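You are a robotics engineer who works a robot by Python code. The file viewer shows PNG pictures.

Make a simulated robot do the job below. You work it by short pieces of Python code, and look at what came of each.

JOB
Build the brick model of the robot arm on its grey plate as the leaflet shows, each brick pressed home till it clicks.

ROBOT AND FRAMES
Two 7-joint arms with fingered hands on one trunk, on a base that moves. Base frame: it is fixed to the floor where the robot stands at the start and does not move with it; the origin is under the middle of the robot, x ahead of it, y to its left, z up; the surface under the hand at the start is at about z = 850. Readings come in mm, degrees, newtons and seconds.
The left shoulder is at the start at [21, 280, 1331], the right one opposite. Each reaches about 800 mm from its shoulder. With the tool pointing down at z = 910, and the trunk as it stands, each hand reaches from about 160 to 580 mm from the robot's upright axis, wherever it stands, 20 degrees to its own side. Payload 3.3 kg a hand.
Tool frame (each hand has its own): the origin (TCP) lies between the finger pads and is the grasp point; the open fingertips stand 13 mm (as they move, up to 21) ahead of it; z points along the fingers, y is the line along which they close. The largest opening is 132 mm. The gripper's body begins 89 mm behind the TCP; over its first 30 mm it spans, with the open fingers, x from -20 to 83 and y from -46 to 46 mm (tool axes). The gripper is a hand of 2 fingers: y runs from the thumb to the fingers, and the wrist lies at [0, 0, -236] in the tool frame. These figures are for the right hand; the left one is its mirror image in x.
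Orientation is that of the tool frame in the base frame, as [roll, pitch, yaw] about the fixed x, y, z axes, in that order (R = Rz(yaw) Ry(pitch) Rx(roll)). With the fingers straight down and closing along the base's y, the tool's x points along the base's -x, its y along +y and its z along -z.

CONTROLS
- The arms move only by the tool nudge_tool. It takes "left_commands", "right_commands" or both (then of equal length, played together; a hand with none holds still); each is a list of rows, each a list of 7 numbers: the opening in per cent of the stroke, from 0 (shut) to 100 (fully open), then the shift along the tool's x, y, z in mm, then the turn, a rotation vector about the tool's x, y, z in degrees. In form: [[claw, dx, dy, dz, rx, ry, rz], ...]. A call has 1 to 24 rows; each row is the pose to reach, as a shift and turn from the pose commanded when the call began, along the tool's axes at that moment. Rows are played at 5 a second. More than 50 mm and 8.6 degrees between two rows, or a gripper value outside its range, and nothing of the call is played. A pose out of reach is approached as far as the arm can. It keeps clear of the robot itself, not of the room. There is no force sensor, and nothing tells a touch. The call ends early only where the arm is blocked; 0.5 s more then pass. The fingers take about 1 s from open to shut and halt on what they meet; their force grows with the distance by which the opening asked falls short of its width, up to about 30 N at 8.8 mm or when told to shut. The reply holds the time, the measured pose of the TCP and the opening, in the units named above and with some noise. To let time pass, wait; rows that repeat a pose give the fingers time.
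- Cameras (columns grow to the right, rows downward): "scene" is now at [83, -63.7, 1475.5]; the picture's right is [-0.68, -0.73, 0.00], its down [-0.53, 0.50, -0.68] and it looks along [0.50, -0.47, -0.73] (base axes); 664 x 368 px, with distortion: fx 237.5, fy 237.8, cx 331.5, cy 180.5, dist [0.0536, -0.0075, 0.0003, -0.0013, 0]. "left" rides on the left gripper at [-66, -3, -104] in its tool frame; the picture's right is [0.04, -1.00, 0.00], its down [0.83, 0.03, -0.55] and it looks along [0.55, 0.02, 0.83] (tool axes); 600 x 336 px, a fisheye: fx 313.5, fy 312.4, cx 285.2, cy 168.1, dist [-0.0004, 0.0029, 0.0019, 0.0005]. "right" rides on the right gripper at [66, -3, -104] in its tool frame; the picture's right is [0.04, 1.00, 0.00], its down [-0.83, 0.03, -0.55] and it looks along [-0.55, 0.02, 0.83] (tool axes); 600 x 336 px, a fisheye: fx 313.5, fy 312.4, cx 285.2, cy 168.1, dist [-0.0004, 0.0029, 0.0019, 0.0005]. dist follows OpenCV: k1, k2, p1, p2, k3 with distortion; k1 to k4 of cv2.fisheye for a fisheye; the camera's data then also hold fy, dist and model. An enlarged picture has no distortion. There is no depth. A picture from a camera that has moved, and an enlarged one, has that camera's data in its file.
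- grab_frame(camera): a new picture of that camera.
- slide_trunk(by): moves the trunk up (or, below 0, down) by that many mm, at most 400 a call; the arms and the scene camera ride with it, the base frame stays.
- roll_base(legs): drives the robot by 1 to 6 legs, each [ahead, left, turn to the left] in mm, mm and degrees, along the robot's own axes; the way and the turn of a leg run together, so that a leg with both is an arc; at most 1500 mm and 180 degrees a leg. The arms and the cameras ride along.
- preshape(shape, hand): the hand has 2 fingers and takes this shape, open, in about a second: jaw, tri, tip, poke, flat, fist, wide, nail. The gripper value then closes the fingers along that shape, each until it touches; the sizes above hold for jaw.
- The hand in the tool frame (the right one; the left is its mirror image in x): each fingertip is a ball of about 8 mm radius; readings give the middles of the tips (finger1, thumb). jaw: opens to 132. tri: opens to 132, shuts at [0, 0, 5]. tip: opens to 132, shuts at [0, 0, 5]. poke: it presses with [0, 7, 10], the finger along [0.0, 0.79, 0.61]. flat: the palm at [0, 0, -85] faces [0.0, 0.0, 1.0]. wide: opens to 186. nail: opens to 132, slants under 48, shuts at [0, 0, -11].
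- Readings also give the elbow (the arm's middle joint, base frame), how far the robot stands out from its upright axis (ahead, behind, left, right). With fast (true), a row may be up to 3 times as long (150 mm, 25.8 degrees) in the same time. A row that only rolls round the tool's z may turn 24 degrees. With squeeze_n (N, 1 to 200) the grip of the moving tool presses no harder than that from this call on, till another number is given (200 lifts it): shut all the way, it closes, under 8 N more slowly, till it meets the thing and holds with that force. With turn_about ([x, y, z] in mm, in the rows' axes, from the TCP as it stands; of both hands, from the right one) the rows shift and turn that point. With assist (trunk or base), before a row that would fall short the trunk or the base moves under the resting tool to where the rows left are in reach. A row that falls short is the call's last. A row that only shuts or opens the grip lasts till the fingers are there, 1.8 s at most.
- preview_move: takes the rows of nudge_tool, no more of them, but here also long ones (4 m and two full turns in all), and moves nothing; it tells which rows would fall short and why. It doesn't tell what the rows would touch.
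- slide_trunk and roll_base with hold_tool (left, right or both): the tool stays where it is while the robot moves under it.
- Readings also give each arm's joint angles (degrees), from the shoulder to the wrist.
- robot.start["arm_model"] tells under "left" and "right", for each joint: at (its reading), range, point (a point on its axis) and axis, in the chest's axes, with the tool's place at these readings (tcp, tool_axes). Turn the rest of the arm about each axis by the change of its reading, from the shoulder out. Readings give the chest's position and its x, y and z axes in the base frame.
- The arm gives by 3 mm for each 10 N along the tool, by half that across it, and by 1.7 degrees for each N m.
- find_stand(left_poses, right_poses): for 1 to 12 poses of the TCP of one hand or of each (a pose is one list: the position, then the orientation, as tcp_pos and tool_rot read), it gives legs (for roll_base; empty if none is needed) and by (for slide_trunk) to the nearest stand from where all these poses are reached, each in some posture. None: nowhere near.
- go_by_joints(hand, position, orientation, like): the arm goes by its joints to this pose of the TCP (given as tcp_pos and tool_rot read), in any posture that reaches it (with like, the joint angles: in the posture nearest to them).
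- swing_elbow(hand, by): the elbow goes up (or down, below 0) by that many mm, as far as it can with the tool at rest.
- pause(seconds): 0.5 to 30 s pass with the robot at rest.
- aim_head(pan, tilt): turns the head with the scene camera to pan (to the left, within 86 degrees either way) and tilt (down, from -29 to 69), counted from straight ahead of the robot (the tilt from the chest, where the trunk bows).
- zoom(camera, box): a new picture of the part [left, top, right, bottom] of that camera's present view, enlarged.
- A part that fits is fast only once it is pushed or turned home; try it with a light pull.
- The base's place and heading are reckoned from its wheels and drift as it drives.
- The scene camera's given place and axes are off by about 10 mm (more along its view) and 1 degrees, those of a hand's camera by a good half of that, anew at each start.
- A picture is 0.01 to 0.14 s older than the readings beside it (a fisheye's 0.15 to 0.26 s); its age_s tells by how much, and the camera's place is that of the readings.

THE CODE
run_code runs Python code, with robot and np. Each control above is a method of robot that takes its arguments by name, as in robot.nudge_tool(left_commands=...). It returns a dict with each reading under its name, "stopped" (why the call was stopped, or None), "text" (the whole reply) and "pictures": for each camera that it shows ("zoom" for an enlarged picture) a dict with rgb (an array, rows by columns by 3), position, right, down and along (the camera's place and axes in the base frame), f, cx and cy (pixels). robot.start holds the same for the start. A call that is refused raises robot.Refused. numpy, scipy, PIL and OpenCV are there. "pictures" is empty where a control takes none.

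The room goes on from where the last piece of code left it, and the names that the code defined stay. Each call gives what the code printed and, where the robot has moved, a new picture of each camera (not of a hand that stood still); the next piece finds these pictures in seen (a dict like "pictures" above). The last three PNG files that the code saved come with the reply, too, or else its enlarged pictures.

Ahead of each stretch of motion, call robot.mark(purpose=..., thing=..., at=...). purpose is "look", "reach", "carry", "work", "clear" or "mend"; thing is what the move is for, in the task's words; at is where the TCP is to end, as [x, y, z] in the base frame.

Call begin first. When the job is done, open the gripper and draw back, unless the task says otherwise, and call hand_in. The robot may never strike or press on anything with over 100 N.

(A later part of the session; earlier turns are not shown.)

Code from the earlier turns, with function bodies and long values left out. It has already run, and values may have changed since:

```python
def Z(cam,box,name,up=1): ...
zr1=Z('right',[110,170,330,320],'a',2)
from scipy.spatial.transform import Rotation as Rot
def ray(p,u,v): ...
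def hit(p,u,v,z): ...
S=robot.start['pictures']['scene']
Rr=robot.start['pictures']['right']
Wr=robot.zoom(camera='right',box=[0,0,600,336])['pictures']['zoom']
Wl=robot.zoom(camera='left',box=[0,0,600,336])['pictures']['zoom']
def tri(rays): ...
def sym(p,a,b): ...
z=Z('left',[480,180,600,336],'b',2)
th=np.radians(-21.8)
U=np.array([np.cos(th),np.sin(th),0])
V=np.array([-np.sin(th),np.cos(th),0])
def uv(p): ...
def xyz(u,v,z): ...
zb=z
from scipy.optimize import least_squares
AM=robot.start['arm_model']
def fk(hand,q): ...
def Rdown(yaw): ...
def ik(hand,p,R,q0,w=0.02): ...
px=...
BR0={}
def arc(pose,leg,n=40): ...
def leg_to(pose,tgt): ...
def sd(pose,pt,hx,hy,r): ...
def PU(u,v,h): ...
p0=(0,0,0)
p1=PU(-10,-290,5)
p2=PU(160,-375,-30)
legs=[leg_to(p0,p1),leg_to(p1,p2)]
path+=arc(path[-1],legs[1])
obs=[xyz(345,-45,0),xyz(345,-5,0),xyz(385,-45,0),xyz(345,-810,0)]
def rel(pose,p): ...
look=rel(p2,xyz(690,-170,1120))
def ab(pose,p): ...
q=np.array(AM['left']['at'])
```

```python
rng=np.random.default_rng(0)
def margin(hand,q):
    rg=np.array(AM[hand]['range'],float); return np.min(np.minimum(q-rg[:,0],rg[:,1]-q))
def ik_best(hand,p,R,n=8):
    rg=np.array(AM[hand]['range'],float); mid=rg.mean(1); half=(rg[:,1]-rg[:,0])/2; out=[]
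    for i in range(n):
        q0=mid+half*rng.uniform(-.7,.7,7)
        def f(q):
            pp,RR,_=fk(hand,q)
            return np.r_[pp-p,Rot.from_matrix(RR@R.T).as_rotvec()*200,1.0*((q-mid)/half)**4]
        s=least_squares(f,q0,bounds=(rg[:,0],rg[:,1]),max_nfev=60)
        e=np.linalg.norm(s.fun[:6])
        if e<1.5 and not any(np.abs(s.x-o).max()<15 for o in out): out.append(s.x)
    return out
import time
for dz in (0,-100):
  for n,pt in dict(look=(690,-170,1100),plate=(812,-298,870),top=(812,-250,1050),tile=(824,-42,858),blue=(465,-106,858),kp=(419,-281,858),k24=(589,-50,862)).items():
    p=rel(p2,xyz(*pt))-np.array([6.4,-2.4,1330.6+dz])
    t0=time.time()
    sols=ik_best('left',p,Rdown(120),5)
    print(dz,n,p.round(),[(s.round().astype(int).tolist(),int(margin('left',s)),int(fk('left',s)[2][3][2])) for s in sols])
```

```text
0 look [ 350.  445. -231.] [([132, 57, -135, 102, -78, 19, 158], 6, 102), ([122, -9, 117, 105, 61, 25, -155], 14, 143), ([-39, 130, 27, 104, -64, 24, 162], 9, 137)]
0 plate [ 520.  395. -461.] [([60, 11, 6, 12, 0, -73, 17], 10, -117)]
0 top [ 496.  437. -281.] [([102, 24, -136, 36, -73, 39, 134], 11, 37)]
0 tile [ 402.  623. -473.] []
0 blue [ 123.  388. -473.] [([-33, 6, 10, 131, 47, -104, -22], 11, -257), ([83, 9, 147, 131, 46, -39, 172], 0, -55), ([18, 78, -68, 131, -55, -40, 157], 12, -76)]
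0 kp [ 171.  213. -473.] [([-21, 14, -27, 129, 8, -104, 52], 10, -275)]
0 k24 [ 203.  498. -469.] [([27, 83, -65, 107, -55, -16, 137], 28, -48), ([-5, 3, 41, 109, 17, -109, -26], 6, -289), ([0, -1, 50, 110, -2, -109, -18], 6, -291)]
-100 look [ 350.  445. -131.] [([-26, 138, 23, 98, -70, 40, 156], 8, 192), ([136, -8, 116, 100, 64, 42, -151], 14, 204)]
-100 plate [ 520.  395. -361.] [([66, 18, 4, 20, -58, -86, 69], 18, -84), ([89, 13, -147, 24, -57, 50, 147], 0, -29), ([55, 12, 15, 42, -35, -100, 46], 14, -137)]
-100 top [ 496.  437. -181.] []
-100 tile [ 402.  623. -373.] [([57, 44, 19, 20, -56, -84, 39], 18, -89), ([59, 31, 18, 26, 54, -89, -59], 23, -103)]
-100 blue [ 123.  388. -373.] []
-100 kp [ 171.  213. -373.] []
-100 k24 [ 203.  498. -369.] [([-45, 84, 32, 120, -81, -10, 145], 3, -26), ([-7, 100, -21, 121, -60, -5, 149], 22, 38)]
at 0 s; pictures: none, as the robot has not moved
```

```python
def rotm(a,t):
    K=np.array([[0,-a[2],a[1]],[a[2],0,-a[0]],[-a[1],a[0],0]]); return np.eye(3)+np.sin(t)*K+(1-np.cos(t))*K@K
MD={h:(np.array(AM[h]['point']),np.array([np.array(a)/np.linalg.norm(a) for a in AM[h]['axis']]),np.array(AM[h]['at']),np.array(AM[h]['tcp']),Rot.from_matrix(np.array(AM[h]['tool_axes']).T).as_matrix(),np.array(AM[h]['range'],float)) for h in AM}
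def fkj(hand,q):
    P,A,at,tcp,T,rg=MD[hand]; R=np.eye(3); t=np.zeros(3); pts=np.zeros((7,3)); ax=np.zeros((7,3))
    for i in range(7):
        pts[i]=R@P[i]+t; ax[i]=R@A[i]; Ri=rotm(A[i],np.radians(q[i]-at[i])); t=t+R@(P[i]-Ri@P[i]); R=R@Ri
    p=R@tcp+t
    J=np.vstack([np.cross(ax,p-pts).T,ax.T*200])*np.pi/180
    return p,R@T,pts,J
def ik2(hand,p,R,q0,it=60,gain=1.0):
    rg=MD[hand][5]; q=np.clip(np.array(q0,float),rg[:,0]+1,rg[:,1]-1)
    for k in range(it):
        pp,RR,pts,J=fkj(hand,q)
        E=R@RR.T; w=.5*np.array([E[2,1]-E[1,2],E[0,2]-E[2,0],E[1,0]-E[0,1]])
        e=np.r_[p-pp,w*200]
        Ji=J.T@np.linalg.inv(J@J.T+0.05*np.eye(6))
        g=np.exp(-(q-rg[:,0])/12)-np.exp(-(rg[:,1]-q)/12); g[3]*=0
        n=np.linalg.svd(J)[2][-1]
        dq=Ji@e+(n*(n@g)*8*gain if k<it-8 else 0)
        dq*=min(1,10/max(np.abs(dq).max(),1e-9))
        q=np.clip(q+dq,rg[:,0],rg[:,1])
    return q,np.linalg.norm(e)
seeds=dict(down=[30,10,10,70,0,-100,0],out=[27,83,-65,107,-55,-16,137],up=[-39,130,27,104,-64,24,162])
for name,sd_ in seeds.items():
    print(name,'rows: tcp below shoulder; cols r=130..530')
    for dz in (150,200,250,300,350,400,450,500,550,600):
        row=[]
        for r in (130,200,300,400,440,470,500,530):
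            b=np.radians(20); p=np.array([14.8+r*np.cos(b),282+r*np.sin(b),-dz])
            q,e=ik2('left',p,Rdown(130 if name=='down' else 40),sd_)
            rg=MD['left'][5]; m=np.minimum(q-rg[:,0],rg[:,1]-q)[:6].min()
            row.append('%4d(%4d)'%(m,q[5]) if e<1.5 else '     -    ')
        print(dz,' '.join(row))
```

```text
down rows: tcp below shoulder; cols r=130..530
150      -          -          -          -          -          -          -          -    
200      -          -          -          -          -          -          -          -    
250      -          -          -          -          -          -          -        0(-114)
300      -          -          -          -          -          -          -        6(-108)
350      -          -          -          -          -        0(-114)    6(-108)   15( -99)
400      -          -          -          -        4(-110)    9(-105)   15( -99)   26( -88)
450    5(-105)    3(-111)    2(-112)    9(-105)   14(-100)   19( -95)   26( -88)      -    
500   15( -94)   14(-100)   13(-101)   19( -95)   24( -90)   31( -83)      -          -    
550   13( -84)   18( -89)   23( -91)   29( -84)   32( -77)      -          -          -    
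600   15( -74)   16( -79)   23( -79)   30( -70)      -          -          -          -    
out rows: tcp below shoulder; cols r=130..530
150      -          -        3(  32)    5(  34)    4(  38)    2(  45)      -          -    
200      -          -        6(  23)    8(  27)    7(  31)    7(  36)      -          -    
250      -          -        8(  13)   10(  19)   11(  24)   10(  29)    9(  39)      -    
300      -          -       11(   4)   13(  13)   13(  18)   13(  23)   11(  33)      -    
350      -          -       13(  -3)   15(   7)   15(  13)   14(  18)   14(  30)      -    
400      -        7( -23)   16( -10)   17(   1)   16(   7)   13(  11)   15(  36)      -    
450    5( -42)   16( -29)   18( -16)   18(  -3)   16(   1)   13(   6)    0(  47)      -    
500   16( -46)   22( -34)   21( -20)   20(  -7)   19(   0)   16(  33)      -          -    
550   28( -47)   30( -36)   27( -22)   25(  -7)   15(  25)      -          -          -    
600   40( -44)   39( -34)   34( -20)   14(  11)      -          -          -          -    
up rows: tcp below shoulder; cols r=130..530
150      -          -       11(  35)    3(  39)      -          -          -          -    
200      -          -       14(  25)    7(  32)    2(  37)      -          -          -    
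250      -          -       16(  16)    9(  26)    4(  32)      -          -          -    
300      -          -       16(   8)    8(  21)    3(  28)      -          -          -    
350      -        0( -15)   10(   1)    3(  18)      -          -          -          -    
400      -        0( -22)    1(  -2)      -          -          -          -          -    
450      -          -          -          -          -          -          -          -    
500      -          -          -          -          -          -          -          -    
550      -          -          -          -          -          -          -          -    
600      -          -          -          -          -          -          -          -
at 0 s; pictures: none, as the robot has not moved
```

```python
p1=PU(-15,-300,0); p2=PU(158,-400,-40)
legs=[leg_to(p0,p1),leg_to(p1,p2)]; legs=[[float(x) for x in l] for l in legs]; print(legs,p2)
path=arc(p0,legs[0]); path+=arc(path[-1],legs[1])
print('leg clearance',[round(min(sd(p,o,285,270,80) for o in obs)) for p in [p0]+path[::6]+[path[-1]]])
print('desk clearance',min(sd(p,xyz(u,-820,0),285,270,80) for p in path for u in range(-400,350,25)))
print('column to edge',min(sd(p2,xyz(309,v,0),97,92,15) for v in range(-800,0,5)))
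print('2nd seg',min(sd(p2,xyz(345,v,0),132,127,15) for v in range(-800,0,5)))
print('desk leaflet',uv(hit(zb,810/2,473/2,850)),uv(hit(zb,1180/2,370/2,850)))
look=rel(p2,xyz(720,-190,1085)); print(look)
print([uv(ab(p,look))[:2].round().tolist() for p in path[::8]])
CH=np.array([6.4,-2.4,1330.6])
def yaw_rel(camdir,head_deg): return camdir-21.8-head_deg+180   # camdir relative to U
for n,pt in dict(look=(720,-190,1085),brown=(812,-298,872),black=(812,-202,872),top=(812,-250,1050),tile=(824,-42,858),blue=(465,-106,858),kp=(419,-281,858),k24=(589,-50,862)).items():
    for cd in (90,180,270):
        qq,e=ik2('left',rel(p2,xyz(*pt))-CH,Rdown(yaw_rel(cd,-61.8)),[27,83,-65,107,-55,-16,cd-160]); print(n,cd,qq.round(),round(e,1),'elbow',uv(ab(p2,fkj('left',qq)[2][3]+CH)).round())
print(robot.preview_move(left_commands=[[100,180,330,0,0,0,-130]])['text'])
```

```text
[[-71.9, -293.5, -21.8], [200.8, -35.5, -40.0]] (np.float64(-1.846373572909613), np.float64(-430.0704487693025), np.float64(-1.0786134777324956))
leg clearance [19, 22, 40, 55, 66, 73, 77, 80, 72, 59, 73, 96, 112, 121, 123, 122]
desk clearance 62.89410918732736
column to edge 23.71077309602832
2nd seg 10.387463786877007
desk leaflet [ -202.3 -1414.8   850. ] [  228.4 -1447.3   850. ]
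[ 295.531579   522.1159697 1085.       ]
[[87.0, 586.0], [138.0, 518.0], [183.0, 446.0], [222.0, 370.0], [256.0, 292.0], [295.0, 216.0], [403.0, 158.0], [502.0, 86.0], [590.0, -0.0], [666.0, -97.0]]
look 90 [ 140.   75. -137.  102.  -84.   11.  -28.] 39.9 elbow [ 590.  -35. 1388.]
look 180 [ 140.   75. -137.  102.  -84.   11.   62.] 40.0 elbow [ 590.  -35. 1388.]
look 270 [ 139.   76. -136.  102.  -84.   11.  152.] 42.8 elbow [ 590.  -35. 1387.]
brown 90 [ 69.  31. -81.  11. -72.  -1. -71.] 0.2 elbow [ 625. -261. 1241.]
brown 180 [ 69.  31. -82.  12. -72.  -1.  19.] 0.2 elbow [ 625. -261. 1241.]
brown 270 [ 69.  31. -81.  11. -72.  -2. 109.] 0.2 elbow [ 625. -261. 1241.]
black 90 [ 64.  52. -83.  38. -70.   1. -66.] 0.0 elbow [ 630. -153. 1248.]
black 180 [ 64.  52. -83.  38. -70.   1.  24.] 0.0 elbow [ 630. -153. 1248.]
black 270 [ 64.  52. -82.  37. -70.   1. 114.] 0.0 elbow [ 630. -153. 1247.]
top 90 [ 113.   53. -131.   66.  -75.   21.  -40.] 0.0 elbow [ 636. -147. 1389.]
top 180 [ 113.   53. -131.   66.  -75.   21.   50.] 0.0 elbow [ 636. -147. 1389.]
top 270 [ 113.   54. -130.   66.  -76.   21.  140.] 0.0 elbow [ 636. -147. 1388.]
tile 90 [  59.   52. -130.   12.  -38.   51.  -56.] 0.0 elbow [ 614. -135. 1215.]
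tile 180 [  59.   52. -130.   12.  -38.   51.   34.] 0.0 elbow [ 614. -135. 1214.]
tile 270 [  59.   52. -130.   12.  -38.   51.  124.] 0.0 elbow [ 614. -135. 1214.]
blue 90 [  5.  93. -85. 133. -12. -39. -42.] 0.0 elbow [ 545.   22. 1317.]
blue 180 [  5.  93. -85. 133. -12. -39.  48.] 0.0 elbow [ 545.   22. 1317.]
blue 270 [  5.  93. -85. 133. -12. -39. 138.] 0.0 elbow [ 544.   22. 1317.]
kp 90 [  66.   34. -127.  137.  -66.  -50.   49.] 0.0 elbow [ 619. -235. 1213.]
kp 180 [  66.   34. -127.  137.  -66.  -50.  139.] 0.0 elbow [ 619. -234. 1213.]
kp 270 [  52.   42. -107.  136.  -79.  -51.  172.] 156.2 elbow [ 604. -179. 1180.]
k24 90 [ 13.  99. -78. 111. -25. -10. -43.] 0.0 elbow [ 543.   23. 1349.]
k24 180 [ 13.  99. -78. 111. -25. -10.  47.] 0.0 elbow [ 543.   23. 1349.]
k24 270 [ 14.  99. -79. 111. -26. -10. 137.] 0.0 elbow [ 543.   24. 1349.]
left hand would fall short: row 1 (row 1: joint 5, 6 at its end (1 is at the shoulder); short by 331.0 mm and 114.0 degrees; another posture of the arm reaches the last pose; with assist the robot looks for a place from which the rows are in reach)
left fingertips at the last pose, as now bent (base frame): [[301.0, 431.0, 1086.0], [415.0, 526.0, 1086.0]]
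at 0 s; pictures: scene
```

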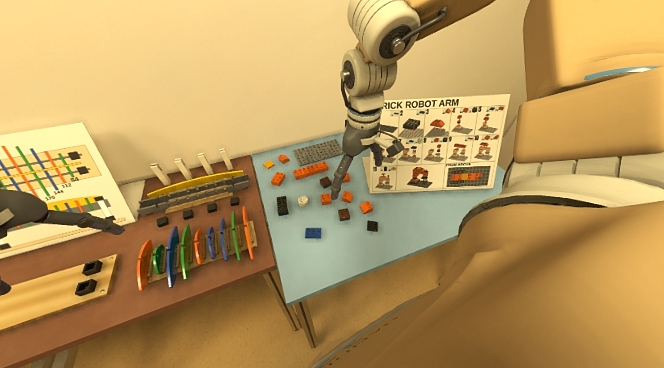

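```python
print('rib top',tri([ray(S,244,207),ray(Wl,940/2,397/2)]))
look=rel(p2,xyz(700,-130,1040)); yl=yaw_rel(85,-61.8)
qq,e=ik2('left',look-CH,Rdown(yl),[13,99,-78,111,-25,-10,-43],gain=0.5); print(look,yl,qq.round(),e)
LAST={}
def show(r,keys=('clock','stopped','left_tcp_pos','left_tool_rot','left_grip_width','left_joint angles')):
    LAST.update({k:v for k,v in r.items() if k not in('pictures',)})
    print(' | '.join('%s %s'%(k.replace('left_',''),r.get(k)) for k in keys))
if e<1:
    robot.mark(purpose='reach',thing='bricks and grey plate',at=[float(x) for x in xyz(700,-130,1040)])
    r=robot.go_by_joints(hand='left',position=[float(x) for x in look],orientation=[180,0,float((yl+180)%360-180)],like=[float(x) for x in qq])
    show(r); print(r['text'])
```

```text
rib top (array([ 603.19763027, -174.69422532,  868.36043468]), [2.2, 2.2])
[ 241.64343356  555.22288409 1040.        ] 305.0 [ -5. 113. -18. 109. -61.  14. -35.] 2.9687463357463736e-12
clock 5.3 | stopped None | tcp_pos [241.4, 555.5, 1040.4] | tool_rot [-180.0, 0.1, -55.0] | grip_width 131.6 | joint angles [-2.1, 112.0, -19.1, 110.2, -62.4, 13.3, -34.7]
clock: 5.3
left_tcp_pos: [241.4, 555.5, 1040.4]
left_tool_rot: [-180.0, 0.1, -55.0]
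left_grip_width: 131.6
left_shape: jaw
left_fingertips: [[-0.3, 73.9, 4.5], [-1.0, -74.4, 4.3]]
left_joint angles: [-2.1, 112.0, -19.1, 110.2, -62.4, 13.3, -34.7]
left_elbow: [55.9, 553.6, 1430.6]
right_tcp_pos: [316.1, -351.4, 1091.7]
right_tool_rot: [-179.9, -0.2, 179.9]
right_grip_width: 131.9
right_shape: jaw
right_fingertips: [[0.3, 73.8, 4.8], [0.3, -73.9, 5.0]]
right_joint angles: [-39.4, 132.8, 36.0, 125.9, -61.3, 18.4, 67.8]
right_elbow: [174.6, -483.2, 1476.1]
trunk travel left (down, up): [-612.0, 149.0]
robot x, y, heading: [-0.5, 1.8, -0.0]
stands out: [360.0, 285.0, 638.0, 555.0]
chest position: [3.3, 1.1, 1329.6]
chest axes: [[1.0, 0.0, -0.0065], [0.0, 1.0, -0.0007], [0.0065, 0.0007, 1.0]]
head pan, tilt: [-43.1, 46.7]
at 5 s; pictures: scene, left
```

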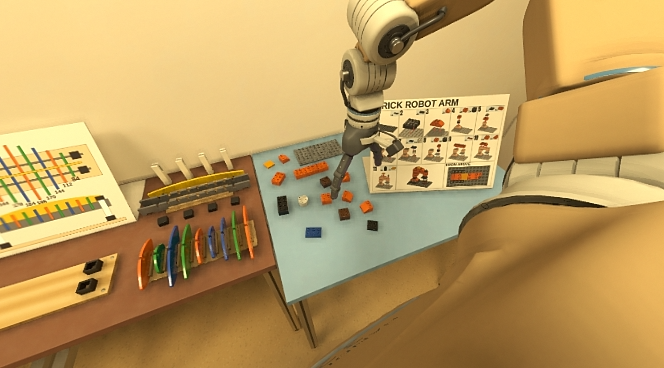

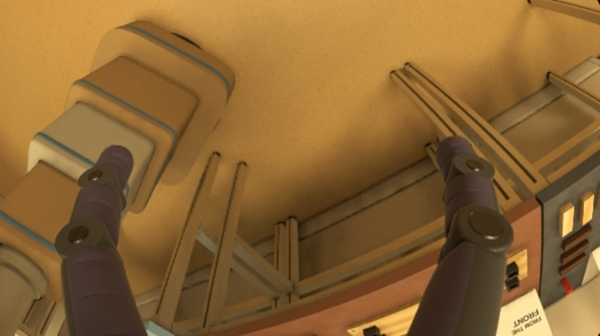

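```python
zu=Z('left',[60,120,330,336],'a',2)
zw=Z('left',[0,0,600,336],'b',2)
```

```text
a 518.3 517.1 155.3 (600, 600, 3)
b 139.9 299.8 299.8 (600, 600, 3)
at 5 s; pictures: a.png, b.png
```

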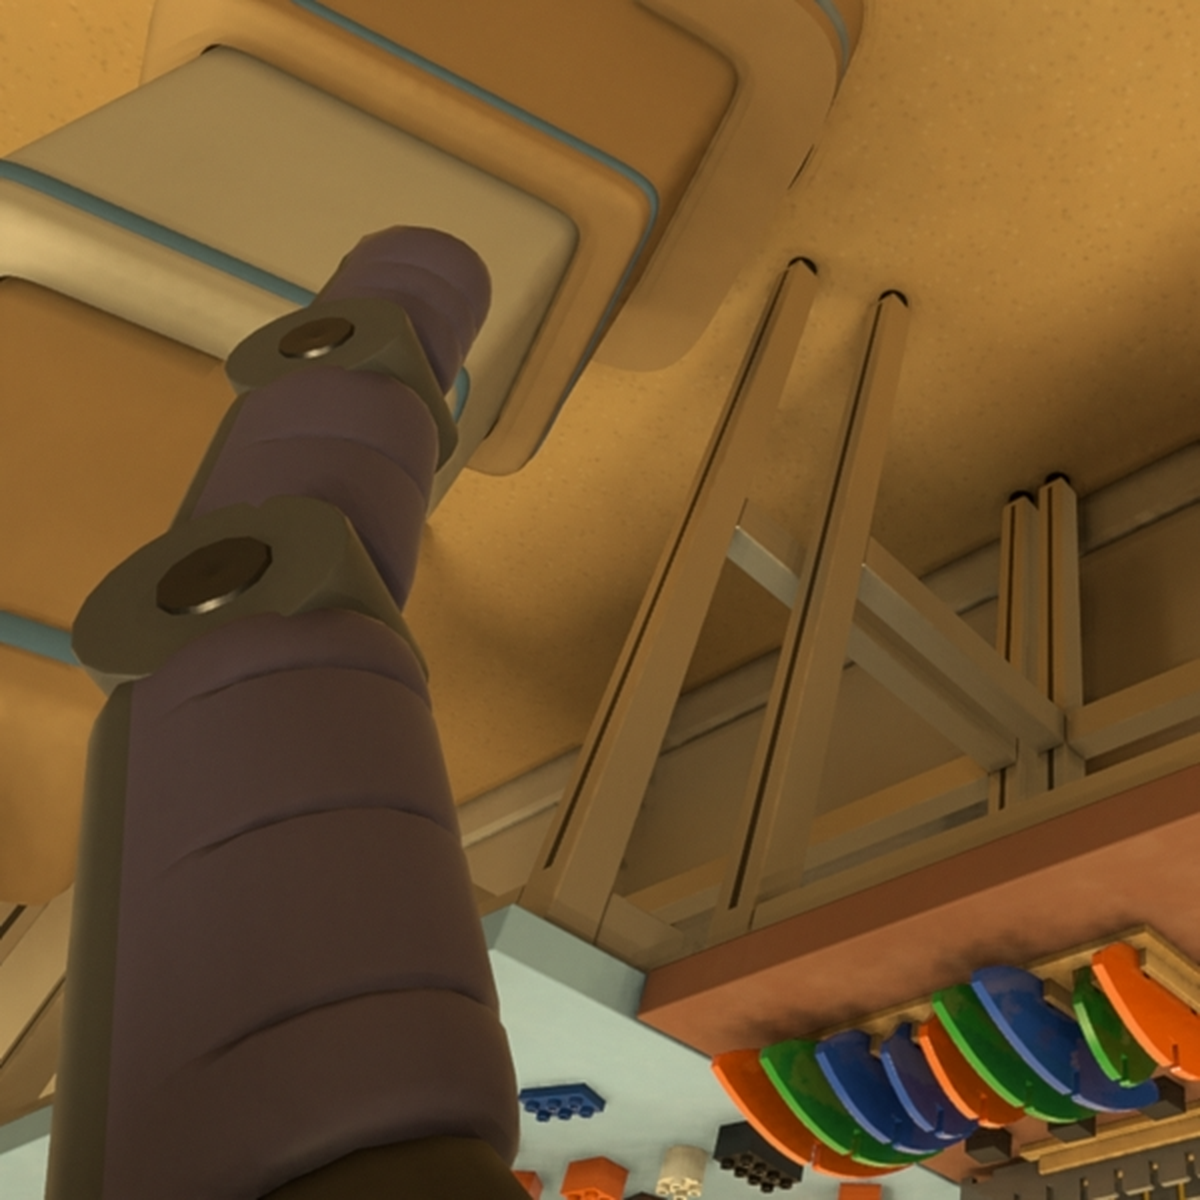

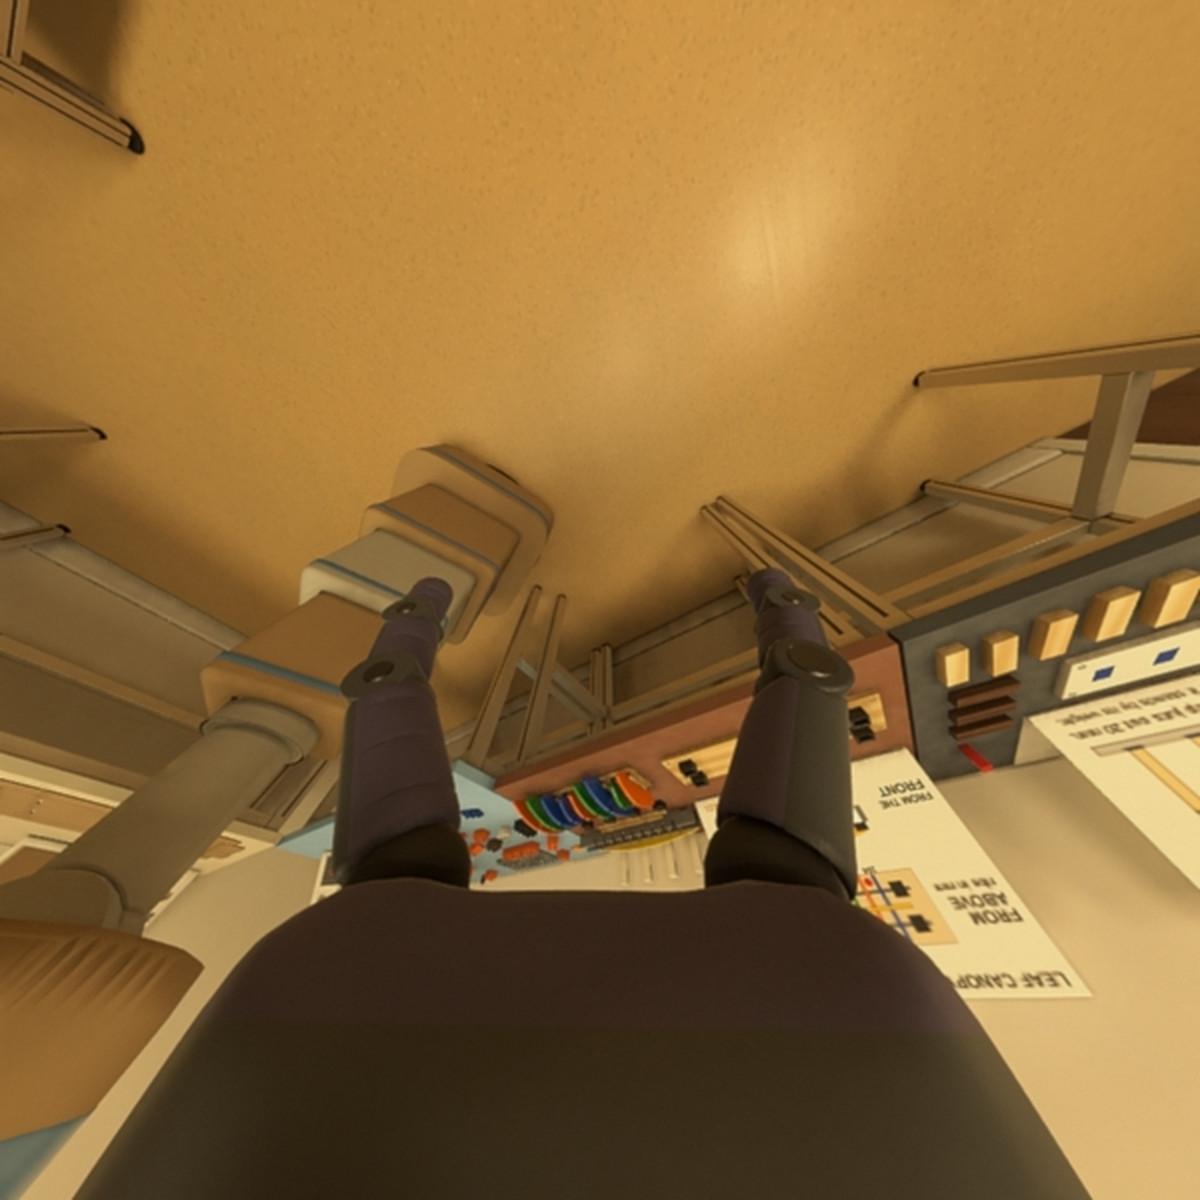

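```python
print('corner',uv(tri([ray(zu,492/2,950/2),ray(Wr,823/2,473/2),ray(S,286,303)])[0]))
print('leg',uv(hit(zu,802/2,270/2,0)))
print('col',tri([ray(zw,203/2,668/2),ray(Wl,645/2,742/2)]))
print('rib',tri([ray(zu,1190/2,1075/2),ray(S,146,250)]))
robot.mark(purpose='reach',thing='bricks and grey plate',at=[float(x) for x in xyz(700,-130,1040)])
r=robot.roll_base(legs=legs); show(r,('clock','stopped','left_tcp_pos','left_tool_rot','robot x, y, heading','right_tcp_pos'))
```

```text
corner [308.1  11.6 847.8]
leg [353.4  -2.6   0. ]
col (array([-95.27343309,  54.77484158, 836.68387775]), [30.4, 30.4])
rib (array([642.07760572,  82.65976441, 887.4303682 ]), [8.2, 8.2])
clock 9.8 | stopped None | tcp_pos [599.6, -389.8, 1039.8] | tool_rot [-180.0, 0.0, -117.9] | robot x, y, heading [-2.1, -424.7, -63.1] | right_tcp_pos [-173.9, -867.5, 1090.7]
at 10 s; pictures: scene, right, left
```

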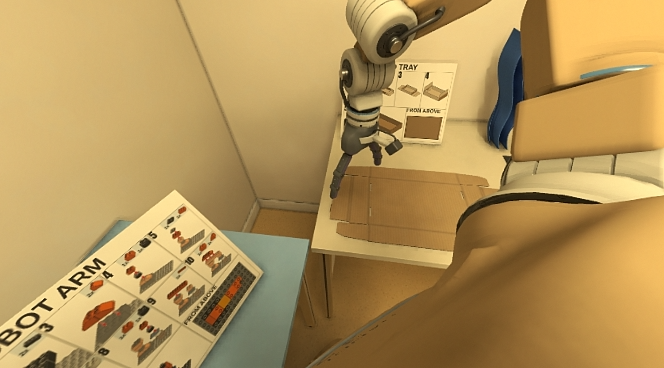

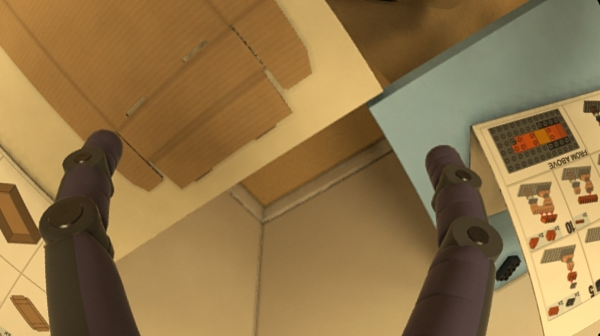

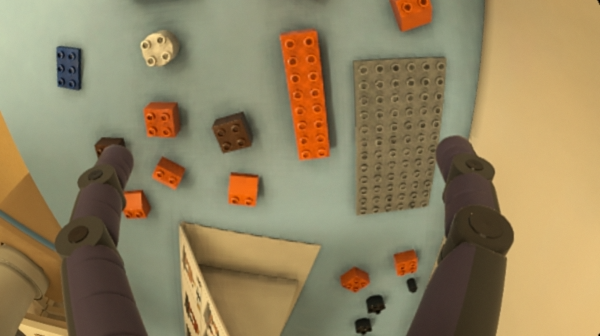

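```python
L1=seen['left']; R1=seen['right']
za=Z('left',[290,230,450,336],'a',2)
zb2=Z('right',[460,200,600,336],'b',2)
zw=Z('left',[0,0,600,336],'c',2)
for n,(a,b,h) in dict(oA=(354,280,15),oB=(405,263,15),r1=(375,305,15),r2=(363,326,15),one=(412,285,15)).items(): print(n,uv(hit(L1,a,b,850+h)))
print('k24b',uv(hit(R1,508,268,865)))
print('plate',[uv(hit(L1,a,b,856.4)) for a,b in [(354,60),(446,57),(430,206),(357,215)]])
print('foot',[uv(hit(L1,a,b,852)) for a,b in [(181,222),(321,245)]])
```

```text
a 941.8 -14.9 -108.8 (600, 600, 3)
b 295.6 -34.1 -34.1 (600, 600, 3)
c 139.9 299.8 299.8 (600, 600, 3)
oA [ 756.4 -470.3  865. ]
oB [ 833.9 -446.8  865. ]
r1 [ 794.8 -556.6  865. ]
r2 [ 777.  -632.8  865. ]
one [ 854.8 -511.6  865. ]
k24b [ 786.7 -750.8  865. ]
plate [array([ 763.9, -149. ,  856.4]), array([ 860.1, -151.8,  856.4]), array([ 860.1, -345.9,  856.4]), array([ 761.1, -342.8,  856.4])]
foot [array([ 532.6, -327.9,  852. ]), array([ 712.1, -395.2,  852. ])]
at 10 s; pictures: a.png, b.png, c.png
```

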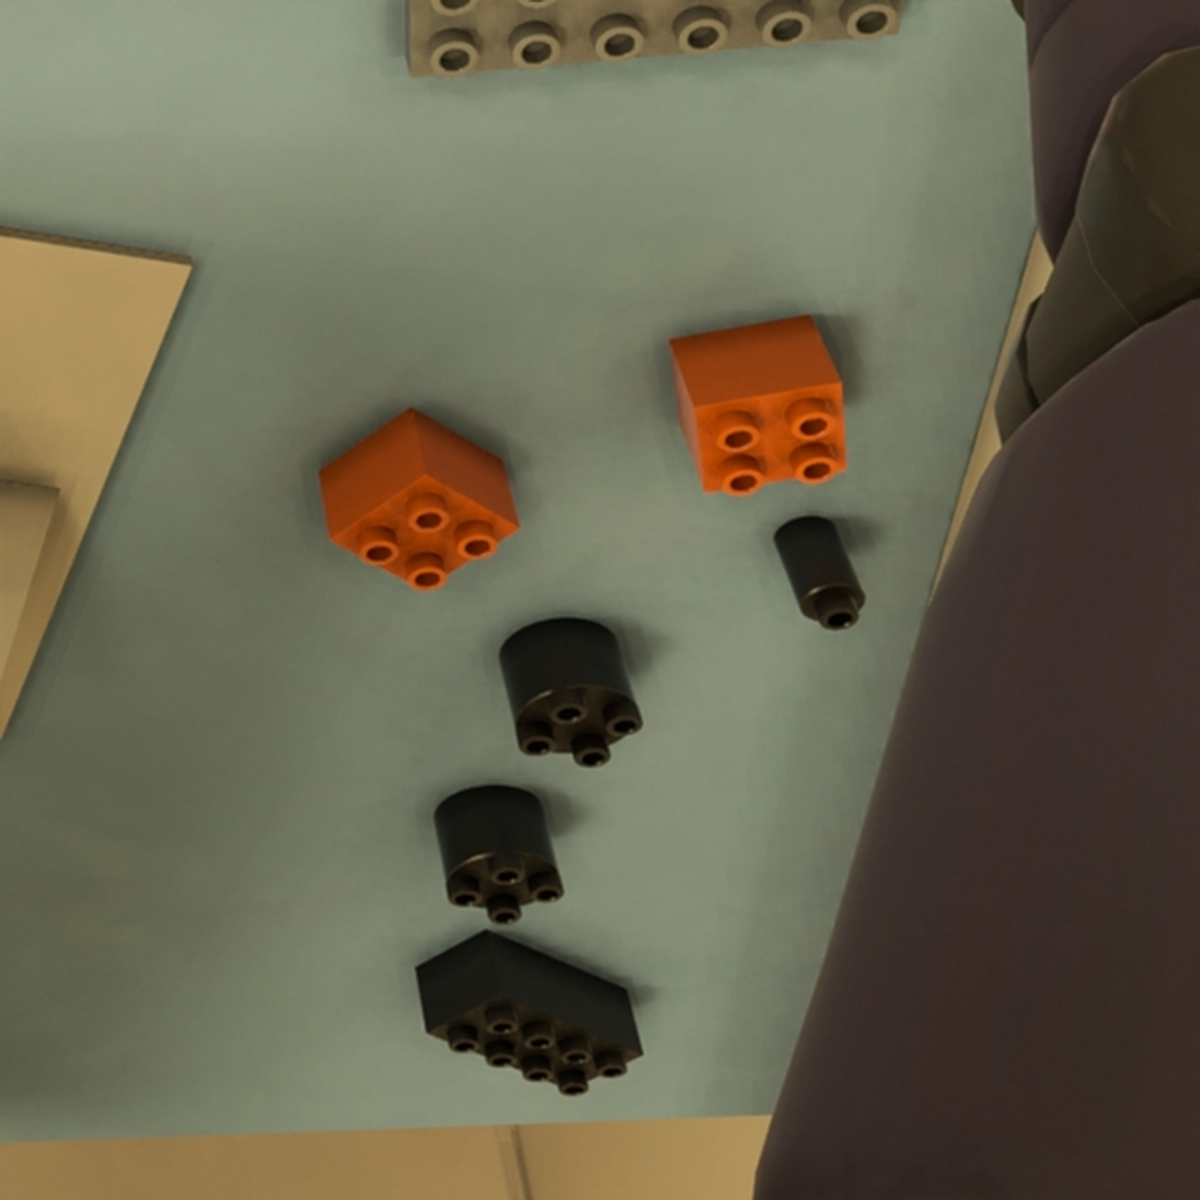

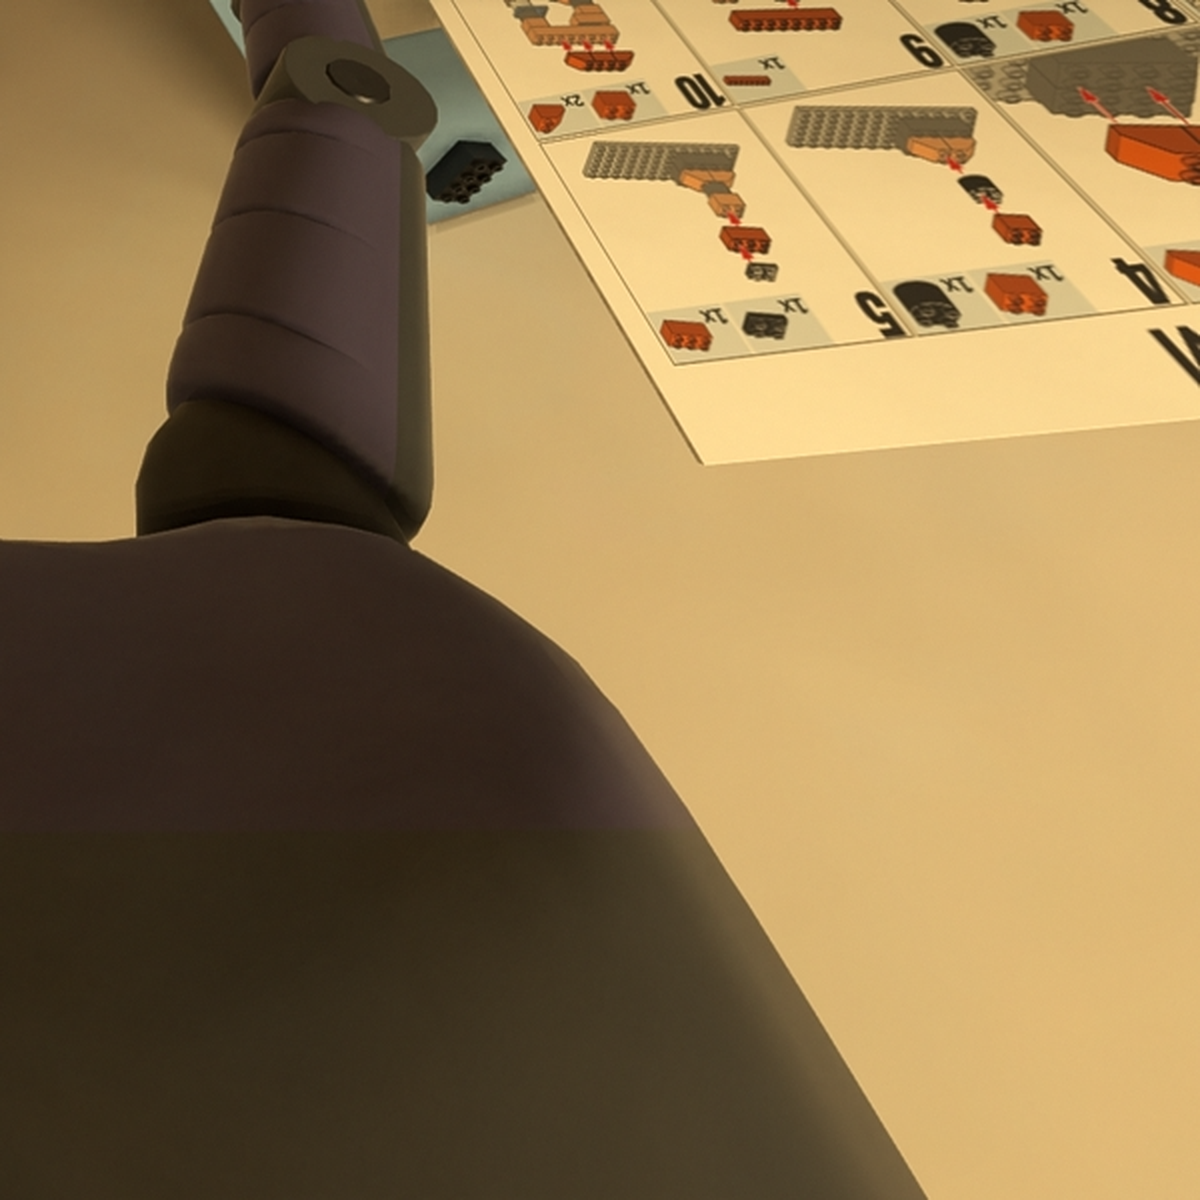

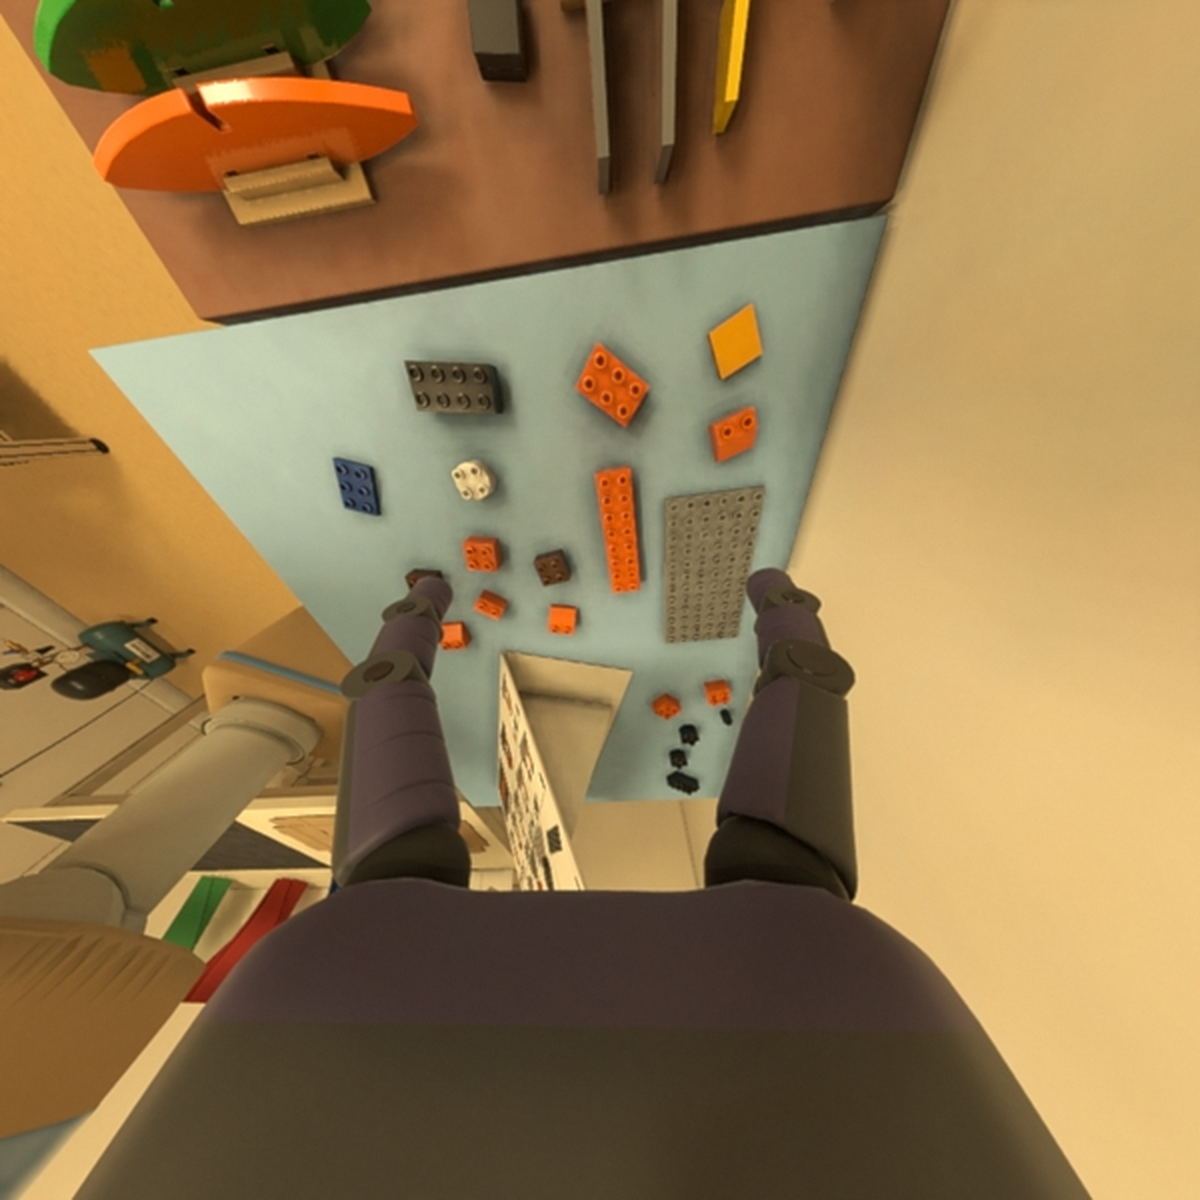

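```python
for dz in (470,560):
  print('dz',dz,'cols r=70,130,200,300,400,440,470,500')
  for b in (0,20,40,60,80,100,120,140,160):
    row=[]
    for r_ in (70,130,200,300,400,440,470,500):
        q=np.array([27,83,-65,107,-55,-16,0.])
        # continuation from bearing 45, r 300
        for s in np.linspace(0,1,5)[1:]:
            bb=np.radians(45+(b-45)*s); rr=300+(r_-300)*s
            p=np.array([14.8+rr*np.cos(bb),282+rr*np.sin(bb),-dz])
            q,e=ik2('left',p,Rdown(np.degrees(bb)-60),q,it=25 if s<1 else 50)
        rg=MD['left'][5]; mm=np.minimum(q-rg[:,0],rg[:,1]-q)[:6]
        row.append('%3d(j%d)'%(mm.min(),mm.argmin()+1) if e<1.5 else '   -   ')
    print(b,' '.join(row))
```

```text
dz 470 cols r=70,130,200,300,400,440,470,500
0   3(j4)   9(j4)  20(j4)  22(j5)  22(j5)  20(j5)  21(j5)    -   
20   3(j4)   9(j4)  20(j5)  20(j5)  21(j5)  20(j5)  20(j5)    -   
40   3(j4)   9(j4)  20(j4)  23(j5)  21(j5)  20(j5)  20(j5)   1(j3)
60   3(j4)   9(j4)  19(j4)  39(j4)  29(j5)  25(j5)  23(j5)   8(j4)
80   3(j4)   9(j4)  18(j4)  37(j4)  50(j2)  55(j5)  44(j4)  14(j4)
100   3(j4)   9(j4)  18(j4)  37(j4)  38(j3)  37(j3)  39(j3)  12(j4)
120   3(j4)   9(j4)  19(j4)  33(j3)  28(j5)  22(j5)  10(j1)   0(j4)
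140   3(j4)   9(j4)  20(j4)  20(j5)  14(j5)  11(j1)    -       -   
160   3(j4)   9(j4)  12(j5)  10(j5)   8(j5)   5(j1)    -       -   
dz 560 cols r=70,130,200,300,400,440,470,500
0  25(j4)  30(j5)  26(j5)  24(j5)  24(j5)   7(j3)    -       -   
20  25(j4)  30(j4)  31(j5)  28(j5)  26(j5)  13(j4)    -       -   
40  25(j4)  30(j4)  39(j4)  35(j5)  30(j5)  13(j4)    -       -   
60  24(j4)  29(j4)  38(j4)  48(j5)  38(j5)  14(j4)    -       -   
80  24(j4)  29(j4)  37(j4)  56(j4)  55(j4)  27(j4)    -       -   
100  24(j4)  29(j4)  37(j4)  51(j1)  44(j1)  36(j4)    -       -   
120  24(j4)  29(j4)  38(j4)  40(j1)  28(j1)  21(j1)    -       -   
140  24(j4)  29(j4)  38(j1)  30(j1)  18(j1)   0(j4)    -       -   
160  25(j4)  30(j4)  32(j5)  24(j1)  13(j1)    -       -       -
at 10 s; pictures: none, as the robot has not moved
```

```python
src=r'''
import numpy as np, cv2
from scipy.spatial.transform import Rotation as Rot
from scipy.optimize import least_squares
from scipy.ndimage import map_coordinates, gaussian_filter
from PIL import Image
DIM=dict(ro=4.8,ri=3.0,hs=4.0,gap=0.1,H=19.2,P=6.4,lip=4.0)
KIND=dict(plate=(12,6,'P','box'),b24=(4,2,'H','box'),b22=(2,2,'H','box'),b23=(3,2,'H','box'),b28=(8,2,'H','box'),
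  p22=(2,2,'P','box'),p23=(3,2,'P','box'),tile=(2,2,'P','tile'),slope=(2,2,'H','slope'),round=(2,2,'H','round'),one=(1,1,'H','round'))
def T_(p,R=np.eye(3)):
    T=np.eye(4);T[:3,:3]=R;T[:3,3]=p;return T
def Rz(a): return Rot.from_euler('z',a,degrees=True).as_matrix()
def Tz(x,y,z,a): return T_([x,y,z],Rz(a))
def inv(T): return T_(-T[:3,:3].T@T[:3,3],T[:3,:3].T)
def ap(T,P): return P@T[:3,:3].T+T[:3,3]
def studs(kind):
    nx,ny,h,t=KIND[kind]
    if t=='tile': return []
    S=[((i-(nx-1)/2)*16,(j-(ny-1)/2)*16) for i in range(nx) for j in range(ny)]
    if t=='slope': S=[s for s in S if s[0]<0]      # the slope falls toward +x
    return S
def solids(kind):
    nx,ny,h,t=KIND[kind]; h=DIM[h]; a=nx*8-DIM['gap']; b=ny*8-DIM['gap']; out=[]
    if t=='round': out.append(('cyl',0,0,a,0,h))
    else:
        pl=[(1,0,0,a),(-1,0,0,a),(0,1,0,b),(0,-1,0,b),(0,0,1,h),(0,0,-1,0)]
        if t=='slope':
            n=np.array([h-DIM['lip'],0,a]);n=n/np.linalg.norm(n); pl.append((*n,n[2]*h))
        out.append(('cvx',np.array(pl,float)))
    for s in studs(kind): out.append(('cyl',s[0],s[1],DIM['ro'],h,h+DIM['hs']))
    return out
def edges(kind,eye,step=1.0):
    nx,ny,h,t=KIND[kind]; h=DIM[h]; a=nx*8-DIM['gap']; b=ny*8-DIM['gap']; P=[];D=[];G=[]
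    def line(p,q,g):
        p=np.array(p,float);q=np.array(q,float);L=np.linalg.norm(q-p);n=max(2,int(L/step))
        for s in (np.arange(n)+.5)/n: P.append(p+(q-p)*s);D.append((q-p)/L);G.append(g)
    def circ(x,y,z,r,g):
        n=max(12,int(2*np.pi*r/step))
        for w in np.arange(n)*2*np.pi/n: P.append((x+r*np.cos(w),y+r*np.sin(w),z));D.append((-np.sin(w),np.cos(w),0));G.append(g)
    def sil(x,y,r,z0,z1,g):
        d=np.hypot(eye[0]-x,eye[1]-y)
        if d>r*1.05:
            w0=np.arctan2(eye[1]-y,eye[0]-x);dw=np.arccos(r/d)
            for w in (w0-dw,w0+dw): line((x+r*np.cos(w),y+r*np.sin(w),z0),(x+r*np.cos(w),y+r*np.sin(w),z1),g)
    if t=='round':
        circ(0,0,0,a,2);circ(0,0,h,a,0);sil(0,0,a,0,h,1)
    else:
        C=[(-a,-b),(a,-b),(a,b),(-a,b)]
        for i in range(4): line((*C[i],0),(*C[(i+1)%4],0),2)
        if t=='slope':
            l=DIM['lip']
            for s in (-b,b):
                line((-a,s,0),(-a,s,h),1);line((a,s,0),(a,s,l),1);line((-a,s,h),(0,s,h),0);line((0,s,h),(a,s,l),5)
            line((-a,-b,h),(-a,b,h),0);line((0,-b,h),(0,b,h),0);line((a,-b,l),(a,b,l),5)
        else:
            for i in range(4): line((*C[i],h),(*C[(i+1)%4],h),0);line((*C[i],0),(*C[i],h),1)
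    for s in studs(kind):
        circ(s[0],s[1],h+DIM['hs'],DIM['ro'],3);circ(s[0],s[1],h+DIM['hs'],DIM['ri'],4)
    return np.array(P),np.array(D),np.array(G)
def blocked(sol,eye,P,eps=0.06):
    d=P-eye; out=np.zeros(len(P),bool)
    for s in sol:
        t0=np.zeros(len(P));t1=np.ones(len(P))
        if s[0]=='cvx': pl=s[1]
        else:
            _,x,y,r,z0,z1=s; pl=np.array([(0,0,1,z1),(0,0,-1,-z0)],float)
            ox,oy=eye[0]-x,eye[1]-y;A=d[:,0]**2+d[:,1]**2+1e-12;B=ox*d[:,0]+oy*d[:,1];Cc=ox*ox+oy*oy-(r-eps)**2
            disc=B*B-A*Cc;ok=disc>0
            if not ok.any(): continue
            sq=np.sqrt(np.maximum(disc,0));t0=np.maximum(t0,(-B-sq)/A);t1=np.where(ok,np.minimum(t1,(-B+sq)/A),-1)
        for p in pl:
            den=d@p[:3];num=p[3]-eps-eye@p[:3];den=np.where(np.abs(den)<1e-12,1e-12,den);tt=num/den
            t1=np.where(den>0,np.minimum(t1,tt),t1);t0=np.where(den<0,np.maximum(t0,tt),t0)
        out|=t0<t1
    return out
def visible(kind,Tco,occ=(),step=1.0):
    eye=inv(Tco)[:3,3];P,D,G=edges(kind,eye,step);m=~blocked(solids(kind),eye,P)
    for k2,T2 in occ:
        Ti=inv(T2); m&=~blocked(solids(k2),Ti[:3,3],ap(Ti@Tco,P))
    return P[m],D[m],G[m]
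def proj(pic,Pc): return np.c_[pic['f']*Pc[:,0]/Pc[:,2]+pic['cx'],pic['f']*Pc[:,1]/Pc[:,2]+pic['cy']]
def pn(pic,T,P,D):
    x=proj(pic,ap(T,P));t=proj(pic,ap(T,P+.05*D))-x;t/=np.linalg.norm(t,axis=1)[:,None]+1e-12
    return x,np.c_[-t[:,1],t[:,0]]
def grads(pic,sig):
    k=('g',sig)
    if k not in pic:
        I=np.log(pic['rgb'].astype(np.float32)+20); I=cv2.GaussianBlur(I,(0,0),sig)
        pic[k]=(cv2.Sobel(I,cv2.CV_32F,1,0,ksize=3)/8*sig,cv2.Sobel(I,cv2.CV_32F,0,1,ksize=3)/8*sig)
    return pic[k]
def resp(pic,x,n,sig):
    gx,gy=grads(pic,sig);sh=x.shape[:-1];X=x.reshape(-1,2).astype(np.float32);N=np.broadcast_to(n,x.shape).reshape(-1,2)
    out=[]
    for i in range(0,len(X),30000):
        mx=X[i:i+30000,0][None].copy();my=X[i:i+30000,1][None].copy()
        a=cv2.remap(gx,mx,my,cv2.INTER_LINEAR)[0];b=cv2.remap(gy,mx,my,cv2.INTER_LINEAR)[0];nn=N[i:i+30000]
        al=np.linalg.norm(a*nn[:,:1]+b*nn[:,1:],axis=1);ac=np.linalg.norm(-a*nn[:,1:]+b*nn[:,:1],axis=1)
        out.append(np.maximum(al-ac*.7,0))
    return np.concatenate(out).reshape(sh)
def dT(v): return T_(v[:3],Rot.from_rotvec(np.radians(v[3:])).as_matrix())
def coarse(pic,kind,T,occ=(),rxy=5,ryaw=6,zs=(0,),dyaw=2):
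    P,D,G=visible(kind,T,occ,1.5 if kind!='plate' else 3);s=pic['f']/T[2,3];st=0.6;sig=round(max(1.0,s*.35),1);best=(-1,T)
    g=np.arange(-rxy,rxy+.01,st);O=np.array([(a,b,0) for a in g for b in g])
    for z in zs:
      for w in np.arange(-ryaw,ryaw+.01,dyaw):
        Tw=T@Tz(0,0,z,w)
        if abs(w)>8: P,D,G=visible(kind,Tw,occ,1.5)
        x,n=pn(pic,Tw,P,D);Pc=ap(Tw,P)[None]+(O@T[:3,:3].T)[:,None]
        X=proj(pic,Pc.reshape(-1,3)).reshape(len(O),len(P),2)
        sc=np.sqrt(np.minimum(resp(pic,X,n[None],sig),.15)).mean(1);i=sc.argmax()
        if sc[i]>best[0]: best=(sc[i],T@Tz(O[i,0],O[i,1],z,w))
    return best[1]
def match(pic,kind,T,occ,rng,mask=None,groups=None):
    P,D,G=visible(kind,T,occ,.7 if kind!='plate' else 1.5);x,n=pn(pic,T,P,D);H,W=pic['rgb'].shape[:2];s=pic['f']/T[2,3]
    R=max(2.,rng*s);m=(x[:,0]>R+2)&(x[:,0]<W-R-3)&(x[:,1]>R+2)&(x[:,1]<H-R-3)
    if groups is not None: m&=np.isin(G,groups)
    if mask is not None: m&=mask(P,x)
    P,D,G,x,n=P[m],D[m],G[m],x[m],n[m];o=np.arange(-R,R+.01,.25)
    r=resp(pic,x[:,None]+o[None,:,None]*n[:,None],n[:,None],1.0)
    i=(r*np.exp(-.5*(o/R)**2)).argmax(1);k=np.arange(len(P));v=r[k,i]
    ok=(i>0)&(i<len(o)-1)&(v>0.012)
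    W_=np.exp(-.5*((o[None]-o[i][:,None])/1.0)**2)*r**2;oo=(W_*o).sum(1)/(W_.sum(1)+1e-12)
    return P[ok],(x+oo[:,None]*n)[ok],n[ok],np.sqrt(np.minimum(v[ok],.1)/.1),G[ok],ok.mean() if len(ok) else 0
def refine(pics,kind,T,occ=(),dof=(0,1,2,3,4,5),rngs=(1.0,.6,.4,.3),mask=None,groups=None):
    if isinstance(pics,dict): pics=[pics]
    dof=list(dof)
    for rg in rngs:
        M=[match(p,kind,T,occ,rg,mask,groups) for p in pics]
        def f(y):
            v=np.zeros(6);v[dof]=y;Tn=T@dT(v)
            return np.concatenate([((proj(p,ap(Tn,m[0]))-m[1])*m[2]).sum(1)*m[3] for p,m in zip(pics,M)])
        s=least_squares(f,np.zeros(len(dof)),loss='cauchy',f_scale=.6,diff_step=None,x_scale=1.0)
        v=np.zeros(6);v[dof]=s.x;T=T@dT(v)
    return T,dict(med=round(float(np.median(np.abs(s.fun))),2),n=len(s.fun),frac=round(float(np.mean([m[5] for m in M])),2))
def overlay(pic,items,name,up=2,occ=()):
    im=cv2.resize(pic['rgb'],None,fx=up,fy=up,interpolation=cv2.INTER_CUBIC)
    im=(255*(im/255.)**.7).astype(np.uint8)
    for i,(k,T) in enumerate(items):
        P,D,G=visible(k,T,[o for j,o in enumerate(items) if j!=i]+list(occ),1.0)
        if len(P)==0: continue
        Pc=ap(T,P); Pc=Pc[Pc[:,2]>5]
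        for x in (proj(pic,Pc)+.5)*up-.5:
            if abs(x[0])<5000 and abs(x[1])<5000: cv2.circle(im,(int(x[0]*16),int(x[1]*16)),18,[(0,255,0),(0,255,255),(255,0,255)][i%3],-1,cv2.LINE_AA,4)
    if name: Image.fromarray(im).save(name+'.png')
    return im
'''
open('vis.py','w').write(src); exec(src)
def Tcam(p): 
    R=np.c_[p['right'],p['down'],p['along']]; return T_(p['position'],Rot.from_matrix(R).as_matrix())
def Ttool(r,h='left'): return T_(r[h+'_tcp_pos'],Rot.from_euler('xyz',r[h+'_tool_rot'],degrees=True).as_matrix())
rs=[robot.grab_frame(camera='left') for i in range(8)]
print(rs[0].keys())
for r in rs: print(r.get('left_tcp_pos'),r.get('left_tool_rot'),r['pictures']['left']['position'],r['pictures']['left']['along'])
zp=robot.zoom(camera='left',box=[345,50,455,225]); print(zp.keys()); zp=zp['pictures']['zoom']; print({k:v for k,v in zp.items() if k!='rgb'})
T0=inv(Tcam(zp))@T_(xyz(811,-247.5,850),Rz(-21.8-90))
T1=coarse(zp,'plate',T0,rxy=4,ryaw=2,dyaw=.5,zs=(-4,-2,0,2,4))
T2,info=refine(zp,'plate',T1); print(info)
Tw=Tcam(zp)@T2; print(uv(Tw[:3,3]),Rot.from_matrix(Tw[:3,:3]).as_euler('xyz',degrees=True))
overlay(zp,[('plate',T2)],'a');
```

```text
dict_keys(['stopped', 'text', 'taken', 'pictures'])
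None None [ 632.5 -331.5 1143.5] [-0.2775 -0.4751 -0.835 ]
None None [ 632.5 -331.5 1143.5] [-0.2775 -0.4751 -0.835 ]
None None [ 632.5 -331.5 1143.5] [-0.2775 -0.4751 -0.835 ]
None None [ 632.5 -331.5 1143.5] [-0.2775 -0.4751 -0.835 ]
None None [ 632.5 -331.5 1143.5] [-0.2775 -0.4751 -0.835 ]
None None [ 632.5 -331.5 1143.5] [-0.2775 -0.4751 -0.835 ]
None None [ 632.5 -331.5 1143.5] [-0.2775 -0.4751 -0.835 ]
None None [ 632.5 -331.5 1143.5] [-0.2775 -0.4751 -0.835 ]
dict_keys(['stopped', 'text', '2.95 times; it has an f, cx and cy of its own', 'pictures'])
{'position': array([ 632.5, -331.5, 1143.5]), 'right': array([ 0.8644, -0.5027, -0.0012]), 'down': array([-0.4193, -0.7221,  0.5502]), 'along': array([-0.2775, -0.4751, -0.835 ]), 'f': 924.2, 'cx': -84.0, 'cy': 410.2, 'age_s': 0.207}
{'med': 0.33, 'n': 2813, 'frac': 0.98}
[ 809.6 -246.8  853. ] [   0.49659249    0.11677307 -112.81350561]
at 10 s; pictures: a.png
```

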